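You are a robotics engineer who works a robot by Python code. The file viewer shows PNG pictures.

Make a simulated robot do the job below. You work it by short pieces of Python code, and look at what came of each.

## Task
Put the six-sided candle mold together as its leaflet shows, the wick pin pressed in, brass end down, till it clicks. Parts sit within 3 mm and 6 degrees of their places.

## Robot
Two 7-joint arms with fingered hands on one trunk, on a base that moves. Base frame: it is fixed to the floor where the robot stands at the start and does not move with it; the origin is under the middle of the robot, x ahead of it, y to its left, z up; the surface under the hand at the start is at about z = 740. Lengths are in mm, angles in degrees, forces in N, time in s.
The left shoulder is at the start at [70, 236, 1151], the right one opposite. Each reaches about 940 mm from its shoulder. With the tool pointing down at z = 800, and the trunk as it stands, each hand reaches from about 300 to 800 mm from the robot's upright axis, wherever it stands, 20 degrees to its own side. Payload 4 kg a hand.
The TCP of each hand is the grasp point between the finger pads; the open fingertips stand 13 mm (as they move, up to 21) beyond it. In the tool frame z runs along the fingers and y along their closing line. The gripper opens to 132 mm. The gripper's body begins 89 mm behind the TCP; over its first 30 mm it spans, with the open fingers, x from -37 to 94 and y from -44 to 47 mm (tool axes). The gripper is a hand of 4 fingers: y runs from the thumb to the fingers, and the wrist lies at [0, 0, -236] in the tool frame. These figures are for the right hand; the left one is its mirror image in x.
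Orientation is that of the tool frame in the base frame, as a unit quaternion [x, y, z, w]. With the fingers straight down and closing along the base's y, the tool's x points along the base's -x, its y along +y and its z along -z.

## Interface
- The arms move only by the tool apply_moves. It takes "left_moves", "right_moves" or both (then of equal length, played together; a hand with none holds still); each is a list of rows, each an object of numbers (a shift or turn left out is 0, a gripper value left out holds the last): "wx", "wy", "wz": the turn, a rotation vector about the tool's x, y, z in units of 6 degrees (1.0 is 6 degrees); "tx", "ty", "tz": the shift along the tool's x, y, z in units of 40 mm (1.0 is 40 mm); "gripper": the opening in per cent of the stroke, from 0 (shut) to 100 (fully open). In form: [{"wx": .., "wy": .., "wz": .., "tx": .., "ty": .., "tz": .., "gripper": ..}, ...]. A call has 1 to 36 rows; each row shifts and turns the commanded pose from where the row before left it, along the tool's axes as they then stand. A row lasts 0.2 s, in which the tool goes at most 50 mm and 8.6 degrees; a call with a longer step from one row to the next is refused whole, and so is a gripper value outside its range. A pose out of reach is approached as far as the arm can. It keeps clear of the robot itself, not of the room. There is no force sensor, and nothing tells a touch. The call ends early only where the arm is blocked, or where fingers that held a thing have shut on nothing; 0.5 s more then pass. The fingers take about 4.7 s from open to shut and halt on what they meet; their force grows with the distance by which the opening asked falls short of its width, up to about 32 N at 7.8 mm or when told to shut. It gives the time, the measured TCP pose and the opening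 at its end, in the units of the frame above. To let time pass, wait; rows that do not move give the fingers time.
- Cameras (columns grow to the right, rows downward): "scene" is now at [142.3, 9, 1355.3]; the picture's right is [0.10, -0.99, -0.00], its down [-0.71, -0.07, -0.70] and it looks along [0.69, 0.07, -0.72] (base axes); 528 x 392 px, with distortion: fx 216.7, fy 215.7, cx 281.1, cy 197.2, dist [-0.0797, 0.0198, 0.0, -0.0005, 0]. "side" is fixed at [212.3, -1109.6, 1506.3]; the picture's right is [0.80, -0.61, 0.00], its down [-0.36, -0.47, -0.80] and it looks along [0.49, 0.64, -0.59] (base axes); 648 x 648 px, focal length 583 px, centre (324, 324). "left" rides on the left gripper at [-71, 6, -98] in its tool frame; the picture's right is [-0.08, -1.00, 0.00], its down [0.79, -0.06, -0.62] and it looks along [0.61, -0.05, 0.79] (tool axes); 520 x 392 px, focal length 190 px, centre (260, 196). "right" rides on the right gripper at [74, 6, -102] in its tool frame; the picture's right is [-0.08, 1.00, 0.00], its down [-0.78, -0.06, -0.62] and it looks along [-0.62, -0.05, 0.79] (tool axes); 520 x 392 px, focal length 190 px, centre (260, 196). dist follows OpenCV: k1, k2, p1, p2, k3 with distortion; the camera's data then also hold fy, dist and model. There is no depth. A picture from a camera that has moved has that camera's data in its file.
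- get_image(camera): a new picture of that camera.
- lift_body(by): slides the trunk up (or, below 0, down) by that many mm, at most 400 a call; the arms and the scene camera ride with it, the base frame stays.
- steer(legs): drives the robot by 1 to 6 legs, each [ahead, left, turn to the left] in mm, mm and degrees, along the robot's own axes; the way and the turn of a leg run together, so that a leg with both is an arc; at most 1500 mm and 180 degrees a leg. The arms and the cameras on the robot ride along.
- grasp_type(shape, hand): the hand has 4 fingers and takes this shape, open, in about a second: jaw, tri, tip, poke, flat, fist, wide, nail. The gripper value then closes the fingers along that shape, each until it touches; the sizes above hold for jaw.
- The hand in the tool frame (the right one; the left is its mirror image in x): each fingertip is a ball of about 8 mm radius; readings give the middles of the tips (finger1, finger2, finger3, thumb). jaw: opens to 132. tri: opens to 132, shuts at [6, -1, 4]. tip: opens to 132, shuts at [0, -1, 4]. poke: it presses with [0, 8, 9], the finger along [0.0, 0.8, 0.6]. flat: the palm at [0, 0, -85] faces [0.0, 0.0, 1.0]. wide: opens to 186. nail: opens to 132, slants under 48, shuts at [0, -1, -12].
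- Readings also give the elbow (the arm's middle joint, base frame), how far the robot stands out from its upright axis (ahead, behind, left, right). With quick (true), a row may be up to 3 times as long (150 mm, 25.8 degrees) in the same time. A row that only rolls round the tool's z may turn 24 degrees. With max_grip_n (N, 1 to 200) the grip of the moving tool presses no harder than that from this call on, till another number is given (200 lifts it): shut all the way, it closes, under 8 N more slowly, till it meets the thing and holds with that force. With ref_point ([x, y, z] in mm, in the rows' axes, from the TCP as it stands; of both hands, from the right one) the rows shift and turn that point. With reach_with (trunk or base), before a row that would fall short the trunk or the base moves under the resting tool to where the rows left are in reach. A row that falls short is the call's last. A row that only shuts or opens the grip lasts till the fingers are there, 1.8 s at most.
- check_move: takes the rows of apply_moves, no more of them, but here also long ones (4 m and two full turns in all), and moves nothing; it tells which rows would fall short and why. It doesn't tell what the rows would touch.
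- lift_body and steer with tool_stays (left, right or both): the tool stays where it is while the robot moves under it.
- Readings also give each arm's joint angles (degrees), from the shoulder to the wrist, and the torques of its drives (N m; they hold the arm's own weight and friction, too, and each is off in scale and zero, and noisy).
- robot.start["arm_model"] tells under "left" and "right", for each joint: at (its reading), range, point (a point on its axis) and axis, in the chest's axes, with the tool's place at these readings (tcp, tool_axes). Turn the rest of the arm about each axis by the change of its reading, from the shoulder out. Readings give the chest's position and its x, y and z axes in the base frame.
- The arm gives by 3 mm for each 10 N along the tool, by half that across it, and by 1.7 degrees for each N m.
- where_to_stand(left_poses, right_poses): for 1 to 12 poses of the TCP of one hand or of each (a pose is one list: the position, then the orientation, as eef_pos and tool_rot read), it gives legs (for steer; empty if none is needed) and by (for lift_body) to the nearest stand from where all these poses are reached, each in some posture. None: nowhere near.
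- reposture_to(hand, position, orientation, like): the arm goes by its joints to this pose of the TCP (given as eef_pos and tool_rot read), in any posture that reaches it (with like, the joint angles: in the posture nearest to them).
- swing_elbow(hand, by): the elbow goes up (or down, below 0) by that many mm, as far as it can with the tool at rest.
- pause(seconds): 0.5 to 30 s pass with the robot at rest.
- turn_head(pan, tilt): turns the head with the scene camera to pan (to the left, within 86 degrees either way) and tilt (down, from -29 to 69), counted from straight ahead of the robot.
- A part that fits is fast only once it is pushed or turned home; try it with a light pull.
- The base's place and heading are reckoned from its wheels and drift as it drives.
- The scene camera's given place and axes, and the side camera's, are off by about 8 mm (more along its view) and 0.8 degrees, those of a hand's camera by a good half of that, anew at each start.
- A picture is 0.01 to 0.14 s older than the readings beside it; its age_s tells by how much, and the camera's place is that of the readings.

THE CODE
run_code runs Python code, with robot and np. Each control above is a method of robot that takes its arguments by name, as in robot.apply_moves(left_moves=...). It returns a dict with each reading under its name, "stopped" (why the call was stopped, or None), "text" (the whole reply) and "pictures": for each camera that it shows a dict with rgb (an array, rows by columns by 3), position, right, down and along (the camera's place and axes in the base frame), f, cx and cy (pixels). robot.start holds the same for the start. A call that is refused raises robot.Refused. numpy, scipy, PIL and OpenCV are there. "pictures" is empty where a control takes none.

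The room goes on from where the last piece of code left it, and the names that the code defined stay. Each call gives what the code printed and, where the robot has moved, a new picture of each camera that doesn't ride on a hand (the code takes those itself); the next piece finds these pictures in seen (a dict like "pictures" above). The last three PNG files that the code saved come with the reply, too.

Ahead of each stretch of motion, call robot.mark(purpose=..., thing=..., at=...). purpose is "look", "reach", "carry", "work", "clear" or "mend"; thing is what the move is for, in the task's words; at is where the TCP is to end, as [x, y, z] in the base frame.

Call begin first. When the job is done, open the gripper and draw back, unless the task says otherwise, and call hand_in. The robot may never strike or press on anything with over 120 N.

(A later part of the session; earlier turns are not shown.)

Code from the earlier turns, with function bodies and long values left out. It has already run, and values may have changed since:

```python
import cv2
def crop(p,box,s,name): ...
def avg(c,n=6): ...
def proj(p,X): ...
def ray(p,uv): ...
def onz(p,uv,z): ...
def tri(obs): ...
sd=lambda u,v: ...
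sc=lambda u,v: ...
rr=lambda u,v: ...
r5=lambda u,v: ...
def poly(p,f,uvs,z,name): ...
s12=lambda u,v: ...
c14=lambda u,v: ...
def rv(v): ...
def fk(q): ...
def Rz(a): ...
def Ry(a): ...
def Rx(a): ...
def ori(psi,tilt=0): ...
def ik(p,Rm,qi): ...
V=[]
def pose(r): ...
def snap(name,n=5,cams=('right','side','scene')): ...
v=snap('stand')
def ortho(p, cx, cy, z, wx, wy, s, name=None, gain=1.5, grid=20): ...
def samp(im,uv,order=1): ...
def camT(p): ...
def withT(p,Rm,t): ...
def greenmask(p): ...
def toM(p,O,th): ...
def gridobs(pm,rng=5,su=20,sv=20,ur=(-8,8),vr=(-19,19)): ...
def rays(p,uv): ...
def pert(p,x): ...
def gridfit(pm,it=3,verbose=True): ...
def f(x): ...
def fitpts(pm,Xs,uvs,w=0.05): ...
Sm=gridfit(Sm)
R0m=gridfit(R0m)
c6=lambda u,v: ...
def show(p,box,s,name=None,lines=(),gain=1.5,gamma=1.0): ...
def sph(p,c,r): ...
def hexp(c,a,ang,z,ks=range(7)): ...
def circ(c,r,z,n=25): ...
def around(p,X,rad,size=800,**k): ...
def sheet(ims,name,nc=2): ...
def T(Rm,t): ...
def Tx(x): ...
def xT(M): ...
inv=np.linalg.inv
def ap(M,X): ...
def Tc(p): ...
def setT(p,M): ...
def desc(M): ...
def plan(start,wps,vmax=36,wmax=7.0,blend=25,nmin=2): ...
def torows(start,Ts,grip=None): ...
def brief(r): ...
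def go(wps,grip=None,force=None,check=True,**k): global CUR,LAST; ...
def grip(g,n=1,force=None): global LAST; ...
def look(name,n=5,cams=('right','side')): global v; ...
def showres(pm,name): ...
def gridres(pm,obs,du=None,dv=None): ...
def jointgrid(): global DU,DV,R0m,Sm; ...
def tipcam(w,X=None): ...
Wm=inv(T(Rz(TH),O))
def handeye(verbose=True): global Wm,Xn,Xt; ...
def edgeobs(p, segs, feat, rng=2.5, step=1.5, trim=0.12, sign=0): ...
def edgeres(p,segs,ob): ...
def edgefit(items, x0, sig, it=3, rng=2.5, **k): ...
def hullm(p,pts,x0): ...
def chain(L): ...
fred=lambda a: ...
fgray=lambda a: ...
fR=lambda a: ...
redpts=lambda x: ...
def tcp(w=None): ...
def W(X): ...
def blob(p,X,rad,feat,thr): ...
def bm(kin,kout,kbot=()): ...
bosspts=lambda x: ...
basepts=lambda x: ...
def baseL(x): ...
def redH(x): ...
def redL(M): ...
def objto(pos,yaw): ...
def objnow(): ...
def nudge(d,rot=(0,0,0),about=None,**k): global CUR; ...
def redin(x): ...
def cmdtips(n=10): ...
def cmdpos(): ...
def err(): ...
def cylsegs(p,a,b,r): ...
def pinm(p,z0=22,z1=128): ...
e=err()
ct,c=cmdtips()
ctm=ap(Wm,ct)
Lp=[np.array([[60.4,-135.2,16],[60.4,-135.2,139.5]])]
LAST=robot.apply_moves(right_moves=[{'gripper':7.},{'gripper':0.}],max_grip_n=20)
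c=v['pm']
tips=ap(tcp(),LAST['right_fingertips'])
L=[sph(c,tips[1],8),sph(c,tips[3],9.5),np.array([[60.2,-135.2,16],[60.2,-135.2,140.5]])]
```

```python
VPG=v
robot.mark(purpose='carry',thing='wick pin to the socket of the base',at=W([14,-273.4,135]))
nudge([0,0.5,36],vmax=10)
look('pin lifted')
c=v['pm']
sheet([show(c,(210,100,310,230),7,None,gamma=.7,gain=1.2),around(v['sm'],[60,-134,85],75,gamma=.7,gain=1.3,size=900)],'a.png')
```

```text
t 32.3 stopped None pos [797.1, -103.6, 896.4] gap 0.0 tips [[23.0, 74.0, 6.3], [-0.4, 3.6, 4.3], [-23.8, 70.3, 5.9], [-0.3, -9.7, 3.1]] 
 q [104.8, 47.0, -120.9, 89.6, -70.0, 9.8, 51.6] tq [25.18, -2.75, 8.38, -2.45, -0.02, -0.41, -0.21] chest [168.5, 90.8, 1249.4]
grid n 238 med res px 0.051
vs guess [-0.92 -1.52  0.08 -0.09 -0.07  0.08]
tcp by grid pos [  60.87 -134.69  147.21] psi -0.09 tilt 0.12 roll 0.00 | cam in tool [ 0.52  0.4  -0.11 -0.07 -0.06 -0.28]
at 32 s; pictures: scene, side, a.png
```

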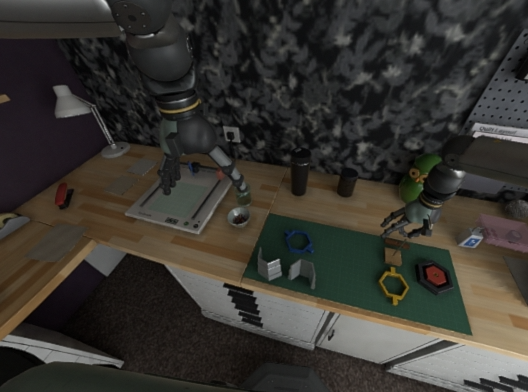

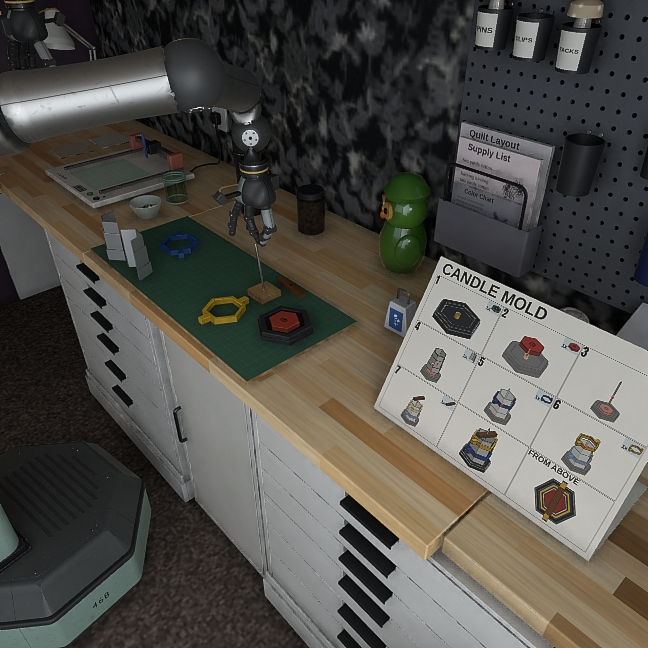

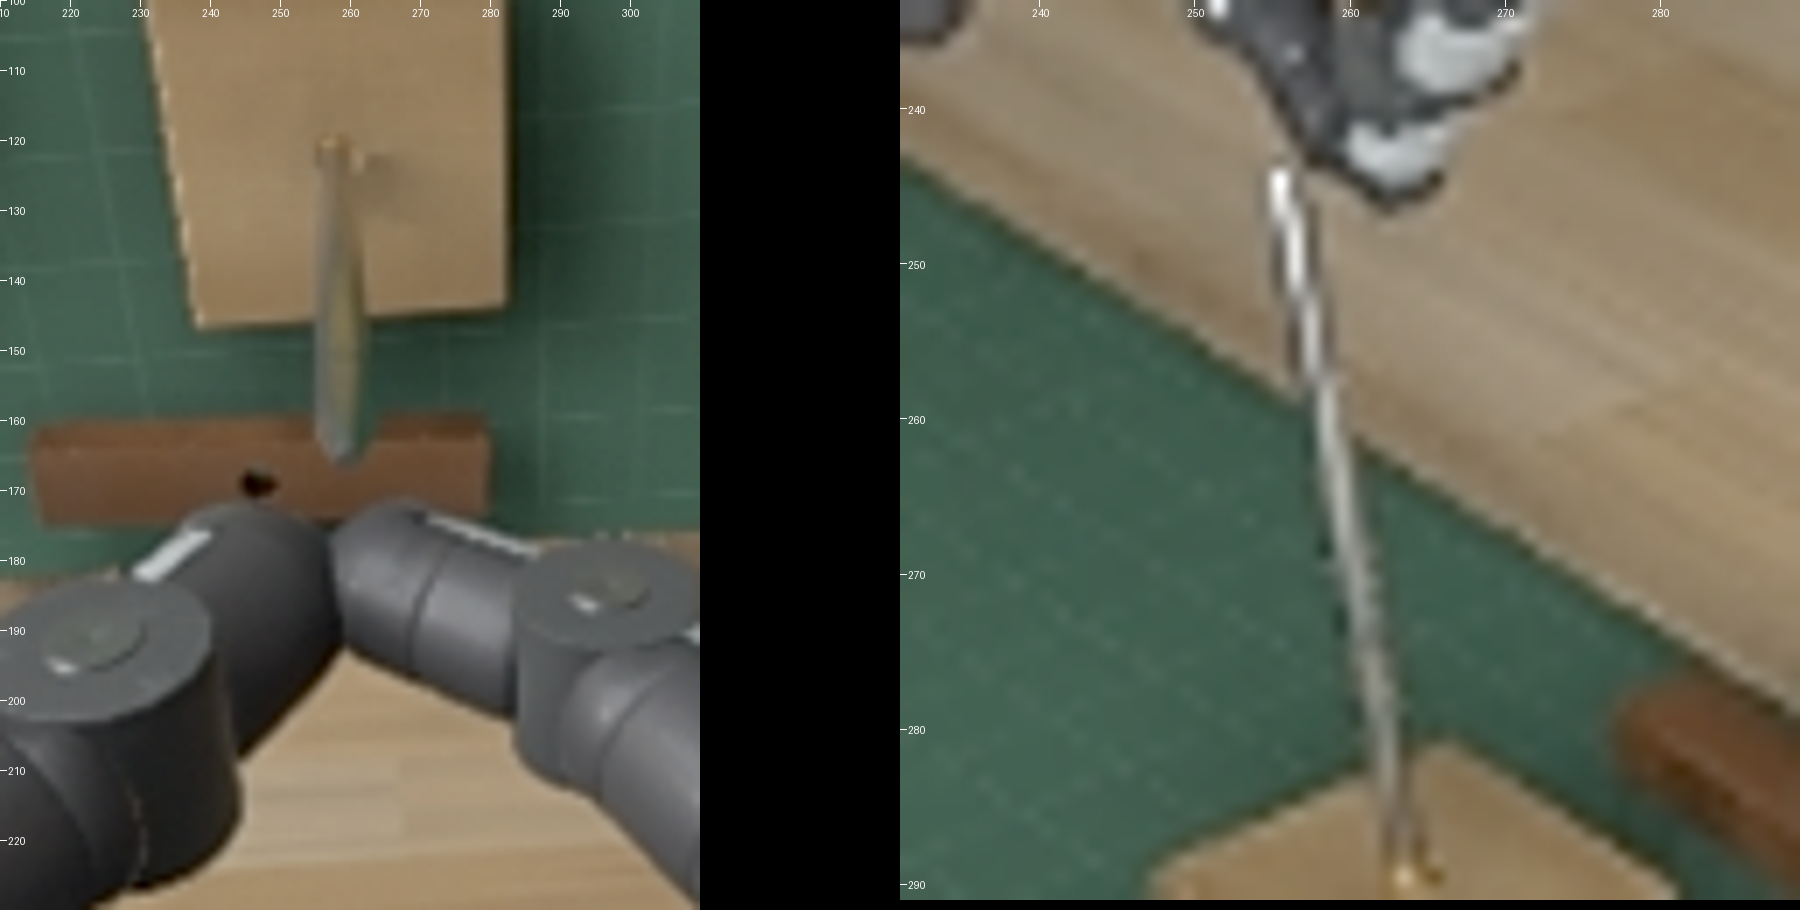

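```python
print(tri([(v['pm'],(259.3,165.0)),(v['sm'],(255.6,244.3))]))
print(tri([(VPG['pm'],(259.8,218.3)),(VPG['sm'],(259.6,242.3))]))
ims=[ortho(w['pm'],60,-135,16,80,80,6,None,1.4,10) for w in (V[-3],VPG,v)]
sheet(ims,'a.png',3)
sheet([show(w['sm'],(240,225,285,310),11,None,gamma=.7,gain=1.3) for w in (V[-3],VPG,v)],'b.png',3)
show(v['pm'],(150,140,370,270),7,'c.png',gamma=.6,gain=1.3)
```

```text
(array([  48.81, -134.63,  138.6 ]), [array([-0. ,  0.2]), array([-0.1,  0. ])])
(array([  59.79, -134.79,  139.59]), [array([0. , 0.4]), array([-0.1,  0.1])])
at 32 s; pictures: a.png, b.png, c.png
```

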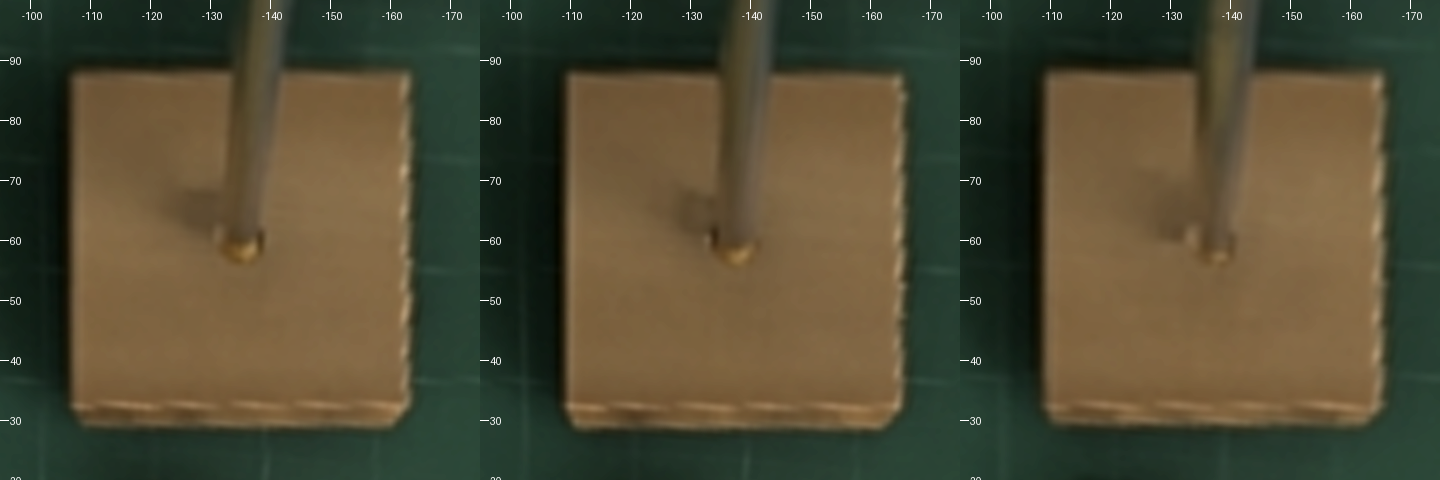

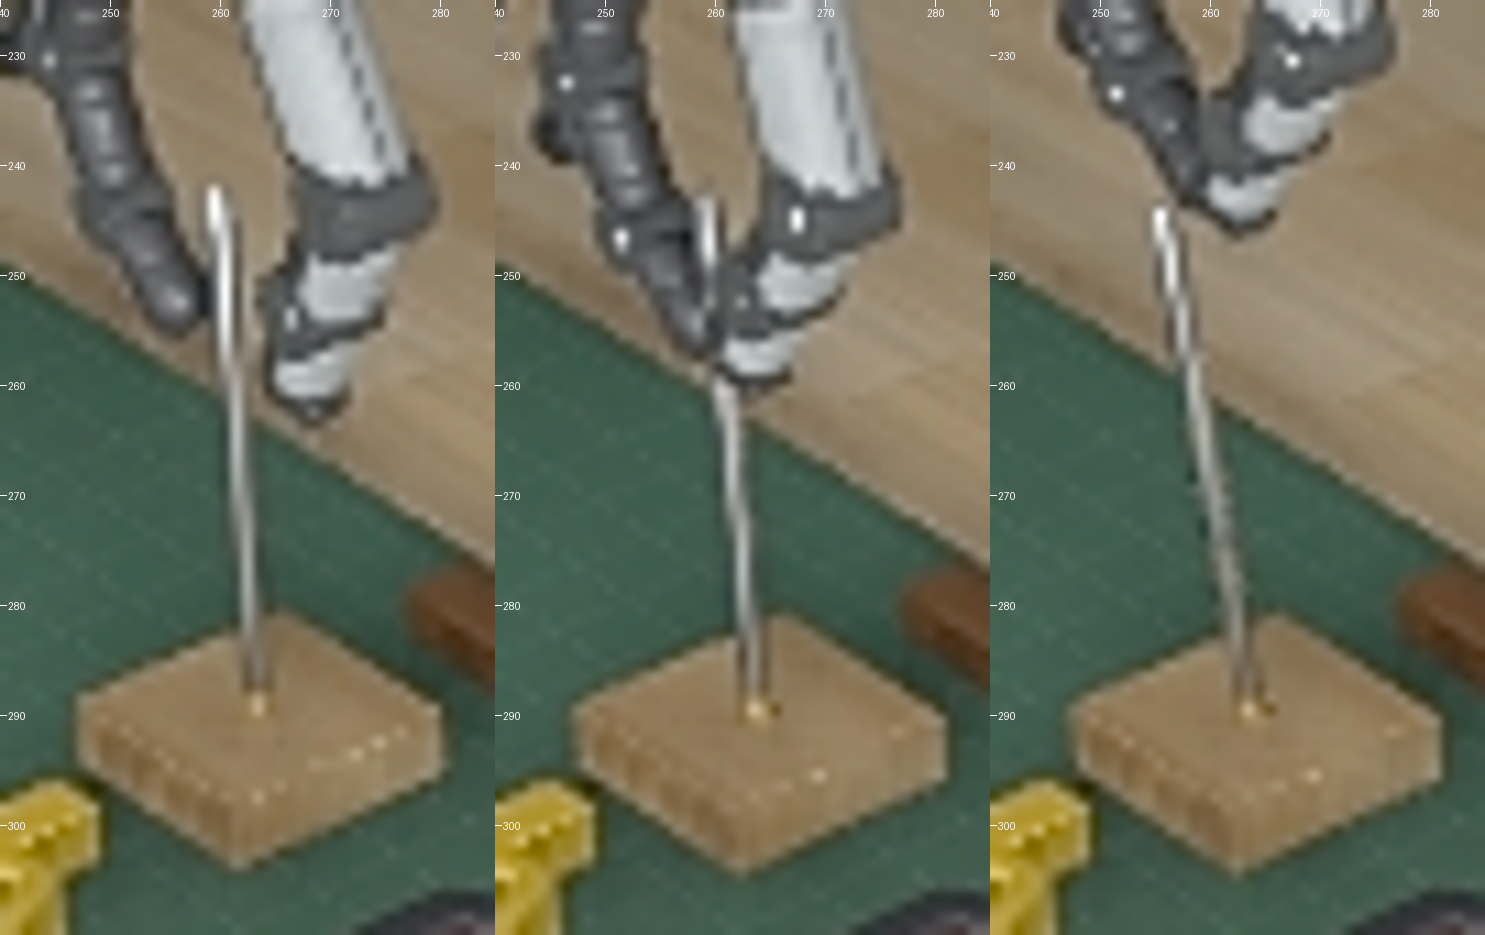

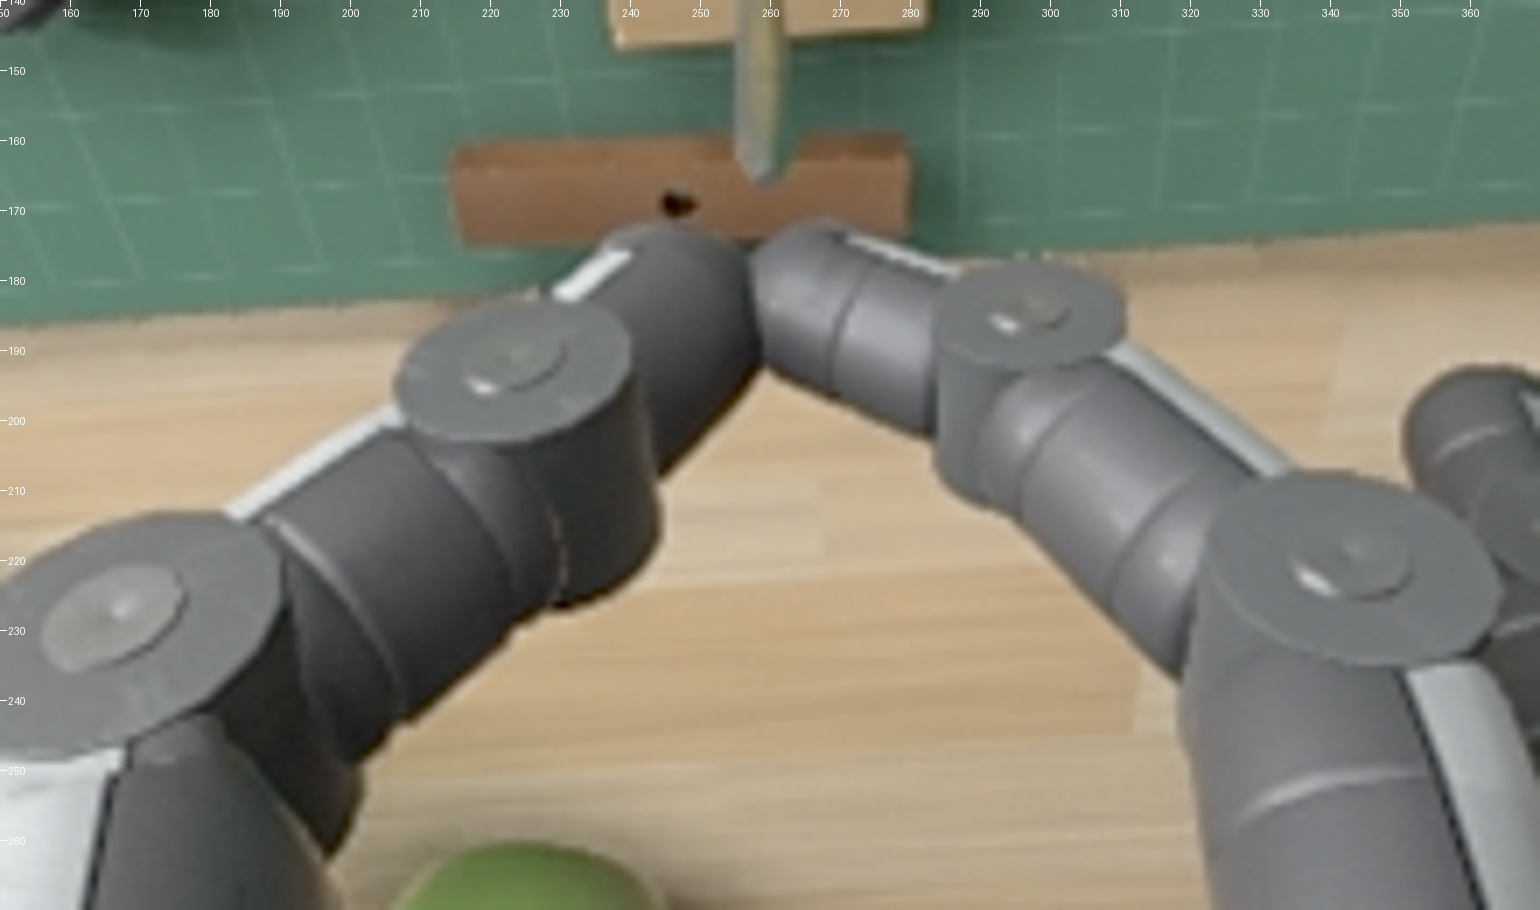

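```python
jointgrid(); handeye()
ims=[]
for w in (V[-5],VPG,v):
    tips=ap(tcp(w),w['r']['right_fingertips']); c=dict(Sm,rgb=w['side']['rgb'])
    ims.append(around(c,tips[3] if w is not V[-5] else tcp(w)[:3,3],25 if w is not V[-5] else 110,size=560,lines=[sph(c,t,r_) for t,r_ in zip(tips,[8,8,8,9.5])],gamma=.6,gain=1.3))
sheet(ims,'a.png',3)
show(VPG['pm'],(0,0,520,392),3,'b.png',gamma=.7,gain=1.2)
```

```text
[[-0.01  0.12 -0.08 -0.01 -0.   -0.  ]
 [-0.12  0.21 -0.15 -0.03 -0.03 -0.01]
 [ 0.08  0.16 -0.08 -0.03  0.03 -0.01]
 [ 0.08  0.17 -0.07 -0.03  0.03 -0.01]
 [-0.17  0.14 -0.15 -0.02 -0.06 -0.01]
 [-0.04  0.31  0.31 -0.07 -0.02  0.01]
 [ 0.06 -0.09  0.06  0.02  0.02  0.  ]
 [ 0.04 -0.11  0.03  0.02  0.01  0.01]
 [ 0.03 -0.13  0.01  0.02  0.01  0.01]
 [ 0.   -0.14 -0.02  0.02 -0.01  0.01]
 [ 0.03  0.28  0.03 -0.04  0.01 -0.01]
 [-0.2   0.24 -0.07 -0.03 -0.05 -0.01]
 [-0.23  0.23 -0.1  -0.03 -0.06 -0.01]
 [-0.24  0.22 -0.11 -0.03 -0.07 -0.01]
 [-0.04  0.22 -0.   -0.03 -0.01 -0.01]
 [ 0.6  -0.86  0.27  0.02  0.04  0.02]
 [ 0.03  0.54  0.44 -0.07  0.03 -0.04]]
[ 0.   -0.   -0.02  0.27  0.28 -0.13 -0.14 -0.16 -0.16 -0.16  0.36  0.34
  0.34 -0.13 -0.14 -0.18  0.  ] [-0.    0.    0.25  0.21  0.02 -0.32 -0.39  0.31  0.05 -0.01 -0.28  0.06
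 -0.05 -0.02 -0.04 -0.23  0.24 -0.   -0.11 -0.41  0.31  0.2  -0.01 -0.13
 -0.29  0.41  0.13 -0.15 -0.44  0.33  0.22  0.    0.    0.    0.    0.
  0.    0.    0.  ] [np.float64(0.035), np.float64(0.038), np.float64(0.065), np.float64(0.074), np.float64(0.042), np.float64(0.059), np.float64(0.04), np.float64(0.037), np.float64(0.038), np.float64(0.041), np.float64(0.039), np.float64(0.04), np.float64(0.037), np.float64(0.035), np.float64(0.044), np.float64(0.039), np.float64(0.042)]
W [-2.11  2.56 -6.43 -0.02  0.03 -0.16] Xt [ 70.79   5.   -98.33] [-0.09 -0.05  0.03] Xn [  74.37    5.64 -100.93] [-0.02 -0.12 -0.07]
[[ 0.36  0.46 -0.82 -0.   -0.12 -0.07  0.42  0.61  0.1   0.02 -0.    0.  ]
 [-0.44  0.43  0.27 -0.07  0.12 -0.13  0.27 -0.04 -0.25  0.03  0.08  0.07]
 [-0.34 -0.15 -0.64 -0.09 -0.12 -0.07  0.57 -0.58 -0.17 -0.04 -0.04 -0.02]
 [ 0.18 -0.41 -1.47 -0.    0.08 -0.02  0.19 -0.1   0.17  0.03 -0.01  0.08]
 [-0.64 -0.4   0.48  0.1   0.02 -0.01 -0.3  -0.01  0.1  -0.    0.07  0.04]
 [ 0.03 -0.13 -0.02 -0.07 -0.03 -0.15 -0.04  1.05  0.36 -0.1   0.04 -0.04]
 [-0.63 -0.39 -0.31  0.01  0.15  0.    0.23 -0.41  0.55  0.06  0.04 -0.04]
 [ 0.78  0.81 -0.67 -0.07 -0.   -0.01 -0.85  0.36 -0.62  0.03 -0.01  0.04]
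 [ 1.18  0.24  0.7  -0.1  -0.05 -0.01  0.12  0.32  0.21 -0.01  0.07 -0.02]
 [-1.15  0.15  0.23 -0.04 -0.05 -0.03 -0.16 -0.57 -0.48 -0.06  0.01 -0.12]
 [-0.15  0.07 -0.28 -0.1   0.    0.03 -0.74 -0.11  0.01  0.02 -0.07 -0.02]
 [ 0.58  0.12  1.13  0.11  0.04  0.12  0.23 -0.22 -0.04 -0.   -0.08  0.  ]
 [ 0.69  0.07  1.24  0.11  0.02  0.12  0.33 -0.27  0.07 -0.   -0.09  0.01]
 [ 0.13 -0.52  1.06  0.13 -0.1   0.1   0.37 -0.53  0.38  0.02 -0.03  0.06]
 [-1.25 -0.12 -0.8   0.07  0.03  0.13 -0.53  0.51 -0.47  0.01  0.   -0.05]]
[ 1.01  0.15  0.21 -0.28 -0.79  0.73 -0.14 -0.09 -0.9  -0.16  0.65 -0.17
  0.16  0.26 -0.16  0.34]
at 32 s; pictures: a.png, b.png
```

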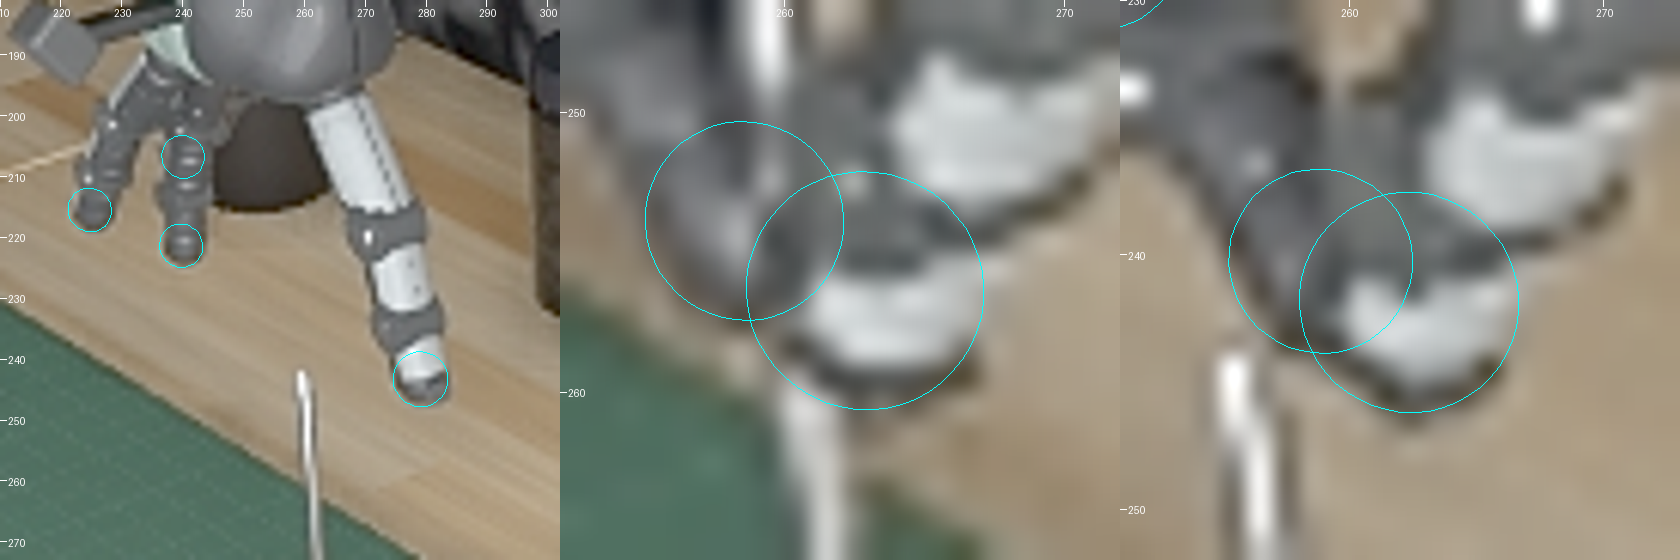

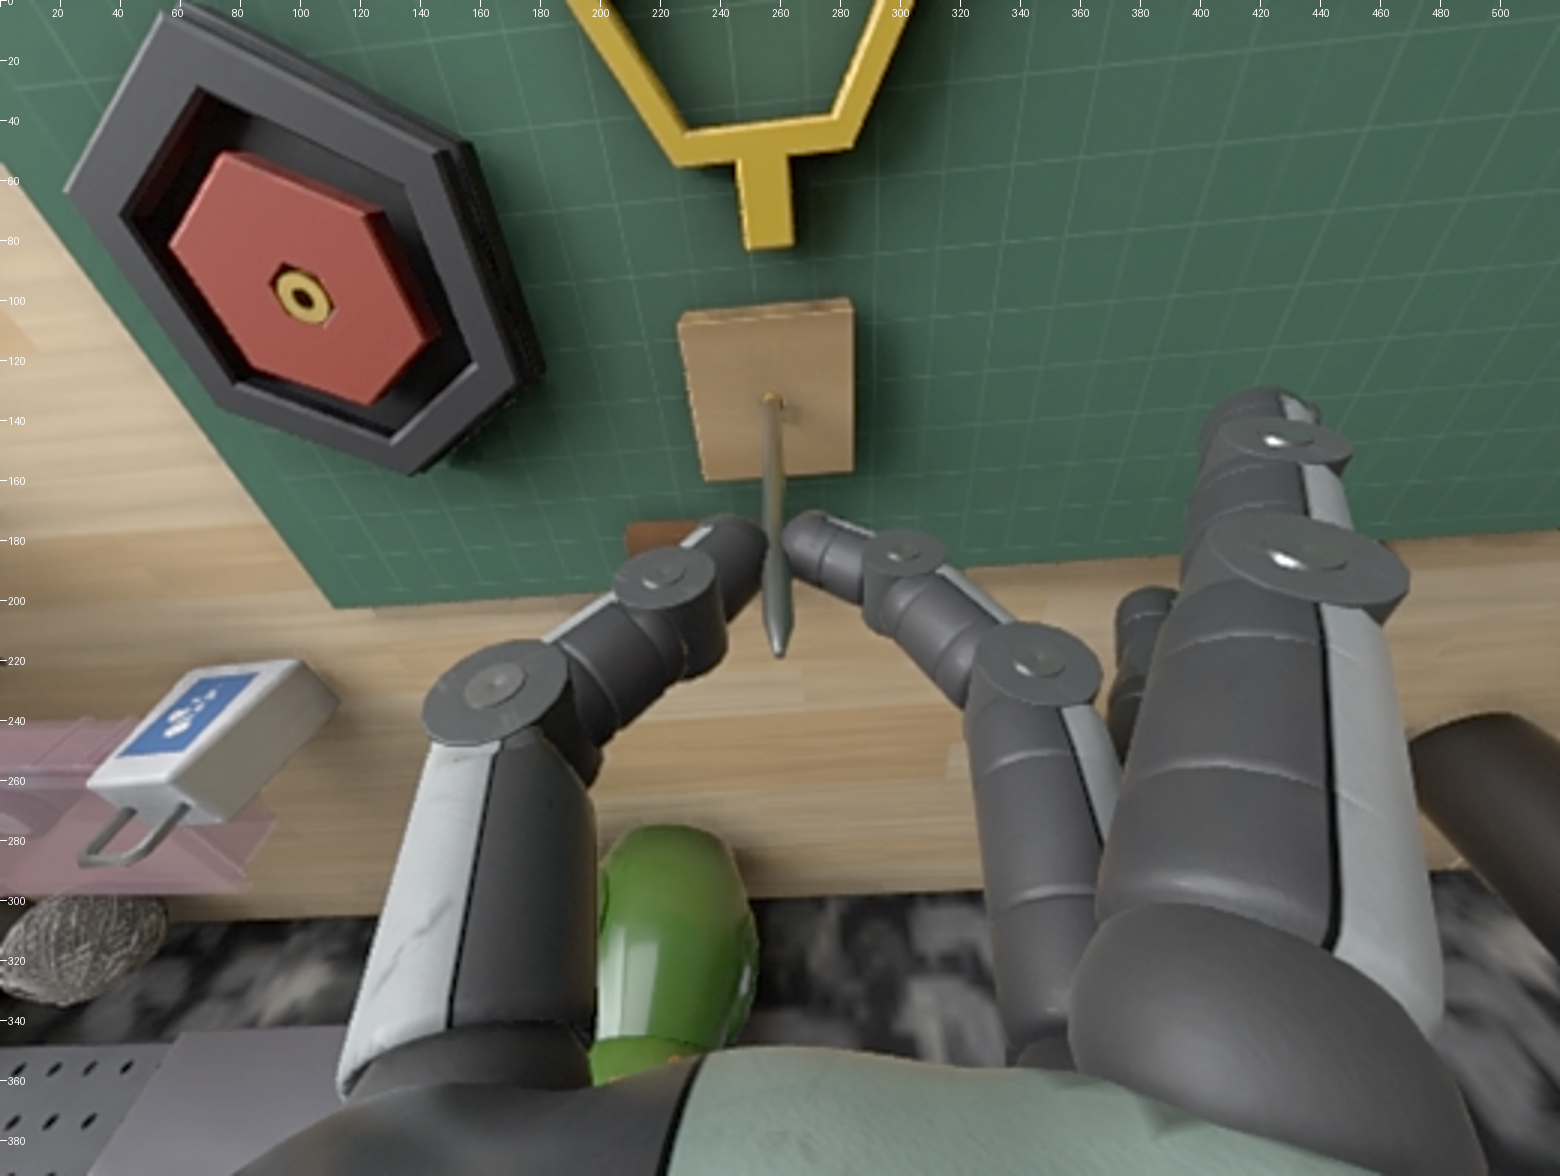

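```python
top=tri([(v['pm'],(259.3,165.0)),(dict(Sm),(255.6,244.3))])[0]; bot=np.array([59.6,-136.9,16.]); ax=(top-bot)/np.linalg.norm(top-bot)
pp=bot+ax*(105-16)/ax[2]; Rg=ori(0,5); pg=pp-Rg@[0,-1.2,4.6]; print(top,pp,pg)
robot.mark(purpose='mend',thing='wick pin',at=W(pg))
e=err()
grip(16)
CUR=tcp()
go([T(Rg,pg+e*.5)],check=False,vmax=16)
look('at pin again')
print('pin in tool',ap(inv(tcp()),pp))
c=v['pm']; tips=ap(tcp(),LAST['right_fingertips'])
L=[sph(c,tips[1],8),sph(c,tips[3],9.5),np.array([bot,top]),np.array([pp])]
sheet([show(c,(210,120,310,230),8,None,L,gamma=.7,gain=1.2),show(v['sm'],(230,225,295,310),10,None,L[2:],gamma=.7,gain=1.2)],'a.png')
```

```text
[  48.97 -134.51  138.46] [  51.87 -135.16  105.  ] [  51.47 -133.96  109.58]
actual-cmd [ 0.86 -0.49 -0.55]
t 33.4 stopped None pos [797.1, -103.7, 896.3] gap 22.8 tips [[22.7, 101.9, -12.3], [-0.1, 20.2, 5.4], [-23.4, 98.7, -8.5], [0.6, -20.9, 3.3]] 
 q [104.8, 47.0, -120.9, 89.6, -70.0, 9.8, 51.6] tq [25.45, -3.51, 8.26, -2.49, 0.06, -0.46, -0.09] chest [168.5, 90.8, 1249.5]
t 34.9 stopped None pos [786.6, -103.7, 857.4] gap 21.9 tips [[23.0, 102.9, -11.4], [-0.5, 19.1, 5.9], [-22.6, 102.2, -11.6], [-0.8, -20.9, 3.1]] 
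 q [100.9, 50.2, -121.0, 95.0, -64.0, 1.1, 53.7] tq [23.56, -2.96, 9.23, -1.57, 0.19, -0.39, -0.25] chest [168.4, 90.8, 1249.5]
grid n 202 med res px 0.035
vs guess [0.03 1.33 0.64 0.   0.09 0.05]
tcp by grid pos [  52.14 -134.18  109.08] psi 0.10 tilt 4.64 roll 0.11 | cam in tool [ 0.36  0.13 -0.19  0.13  0.28 -0.01]
pin in tool [ 0.6  -0.99  4.05]
at 35 s; pictures: scene, side, a.png
```

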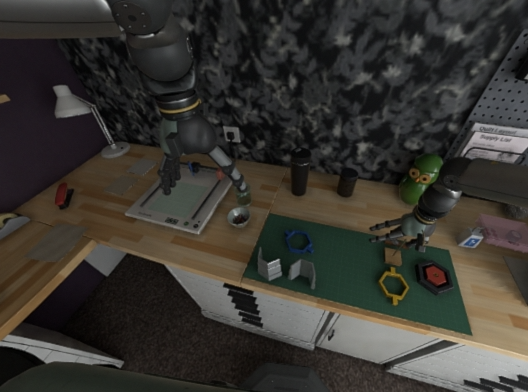

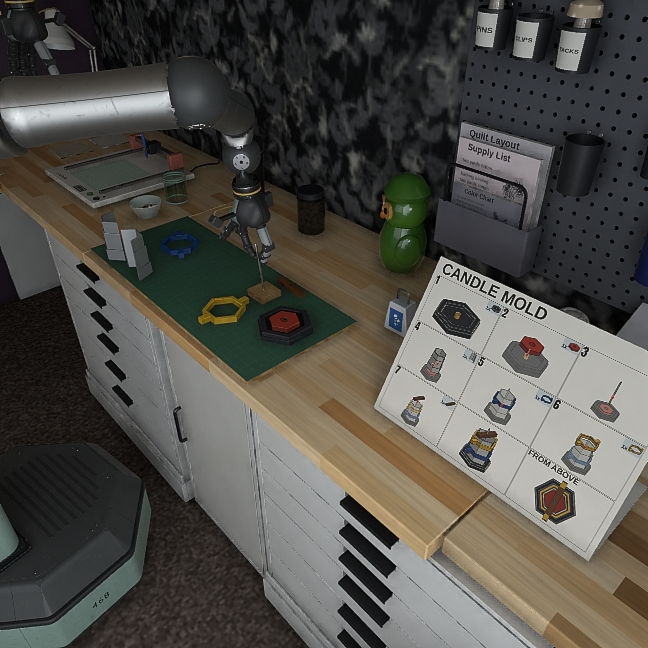

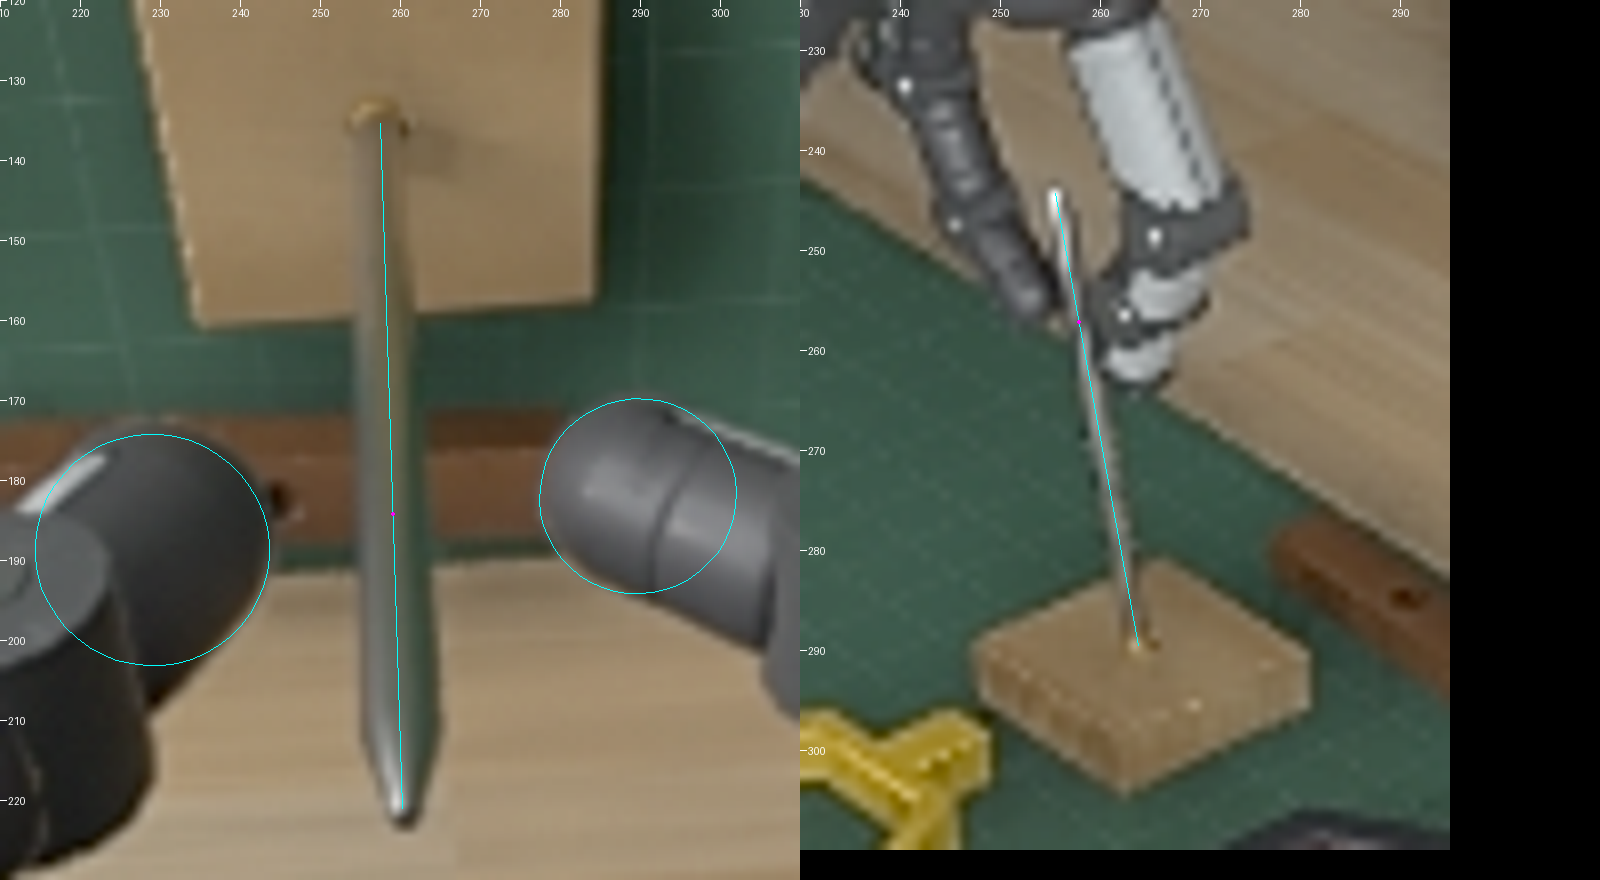

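```python
def one(c='right'): return robot.get_image(camera=c)['pictures'][c]
seq=[]
grip(0,1,force=4); seq.append(one())
for i in range(2):
    LAST=robot.pause(seconds=0.6); brief(LAST); seq.append(one())
sheet([show(p,(232,120,288,230),9,None,gamma=.7,gain=1.2) for p in seq],'a.png',3)
```

```text
t 36.4 stopped None pos [786.5, -103.8, 857.2] gap 2.9 tips [[23.3, 96.2, -6.5], [-0.2, 7.8, 3.9], [-23.3, 95.0, -6.3], [0.6, -11.3, 3.4]] 
 q [100.9, 50.2, -121.0, 95.0, -64.0, 1.1, 53.7] tq [24.65, -2.6, 9.02, -1.42, 0.11, -0.55, -0.11] chest [168.5, 90.7, 1249.5]
t 37.0 stopped None pos [786.5, -103.7, 857.3] gap 2.9 tips [[23.0, 90.5, -1.7], [-0.2, 7.8, 3.9], [-22.5, 88.7, -1.8], [0.6, -11.3, 3.4]] 
 q [100.9, 50.2, -121.0, 95.0, -64.0, 1.1, 53.7] tq [24.27, -3.24, 8.64, -1.35, 0.17, -0.44, -0.17] chest [168.4, 90.7, 1249.5]
t 37.6 stopped None pos [786.5, -103.8, 857.3] gap 2.9 tips [[22.8, 86.9, -1.4], [-0.2, 7.8, 3.9], [-22.5, 86.6, -0.5], [0.6, -11.3, 3.4]] 
 q [100.9, 50.2, -121.0, 95.0, -64.0, 1.1, 53.7] tq [24.14, -2.69, 8.87, -1.6, 0.2, -0.52, -0.12] chest [168.4, 90.7, 1249.5]
at 38 s; pictures: scene, side, a.png
```

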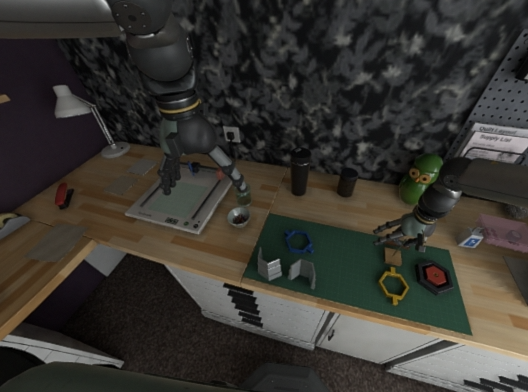

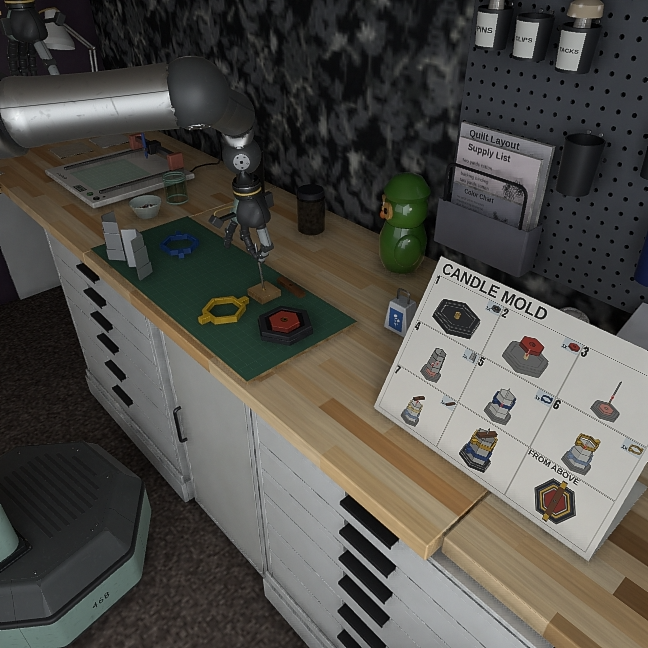

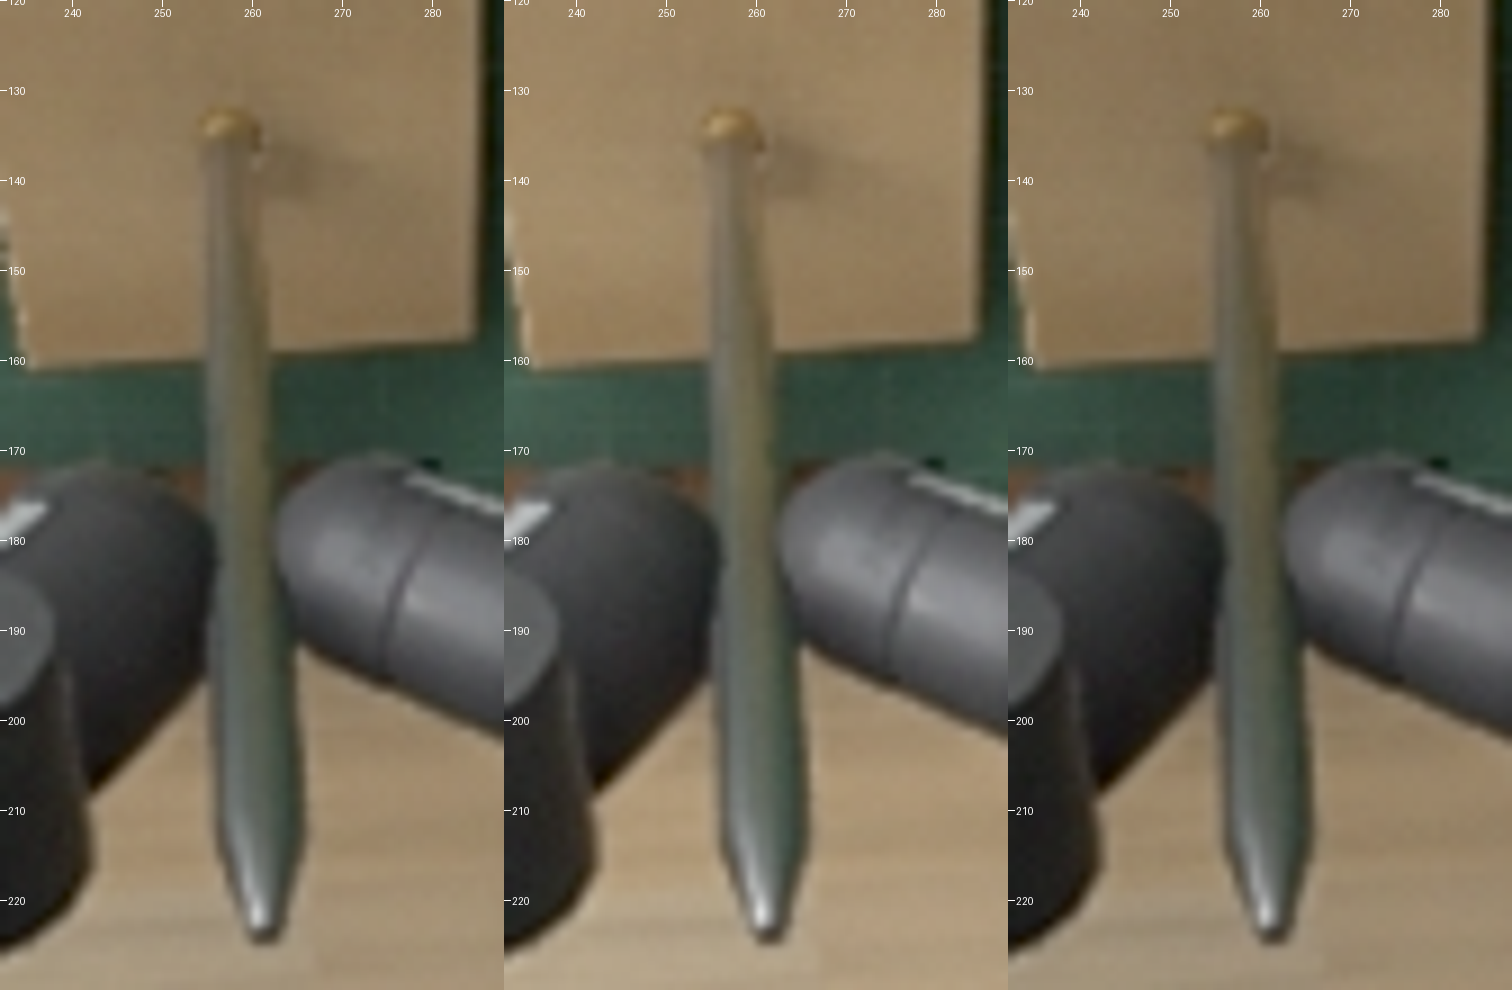

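```python
def shift_px(a,b,box):
    A=a['rgb'][box[1]:box[3],box[0]:box[2]].astype(np.float32).mean(2);B=b['rgb'][box[1]-6:box[3]+6,box[0]-6:box[2]+6].astype(np.float32).mean(2)
    A=cv2.resize(A,None,fx=8,fy=8,interpolation=cv2.INTER_CUBIC);B=cv2.resize(B,None,fx=8,fy=8,interpolation=cv2.INTER_CUBIC)
    m=cv2.matchTemplate(B,A,cv2.TM_CCOEFF_NORMED); _,mx,_,loc=cv2.minMaxLoc(m); return np.array(loc)/8-6,mx
robot.mark(purpose='carry',thing='wick pin to the socket of the base',at=W([14,-273.4,135]))
CUR=tcp()
go([T(CUR[:3,:3],CUR[:3,3]+8*ax)],check=False,vmax=8)
p1=one(); d,mx=shift_px(seq[-1],p1,(252,208,270,229)); print(d,mx)
ims=[seq[-1],p1]
if abs(d).max()<1.2 and LAST['right_finger_gap']>1.5:
    go([T(CUR[:3,:3],CUR[:3,3]+24*ax)],check=False,vmax=10)
    look('pin out',n=3); ims.append(v['right']); print(shift_px(seq[-1],v['right'],(252,208,270,229)))
    show(v['sm'],(230,205,295,310),9,'b.png',gamma=.7,gain=1.2)
sheet([show(p,(232,110,288,230),9,None,gamma=.7,gain=1.2) for p in ims],'a.png',3)
```

```text
t 38.5 stopped None pos [785.5, -103.8, 866.2] gap 3.0 tips [[22.8, 86.9, -1.4], [-0.2, 7.8, 3.9], [-22.5, 86.6, -0.5], [0.6, -11.3, 3.4]] 
 q [101.8, 50.6, -120.5, 95.8, -65.1, 1.4, 54.1] tq [24.96, -3.76, 9.27, -2.04, 0.11, -0.37, 0.01] chest [168.5, 90.8, 1249.5]
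[ 0.38 -0.38] 0.9685614705085754
t 39.8 stopped None pos [782.6, -102.4, 889.6] gap 3.0 tips [[22.8, 86.9, -1.4], [-0.2, 7.8, 3.9], [-22.5, 86.6, -0.5], [0.6, -11.3, 3.4]] 
 q [104.2, 51.6, -119.3, 97.8, -68.0, 2.3, 54.9] tq [23.82, -3.15, 9.41, -1.35, 0.12, -0.5, -0.09] chest [168.3, 90.8, 1249.5]
grid n 236 med res px 0.044
vs guess [ 1.05 -1.34 -0.14  0.01 -0.05 -0.17]
tcp by grid pos [  47.83 -132.66  141.53] psi 0.13 tilt 4.66 roll 0.13 | cam in tool [-0.3  -0.91 -1.19 -0.04  0.23  0.07]
(array([1.38, 0.88]), 0.844161868095398)
at 40 s; pictures: scene, side, b.png, a.png
```

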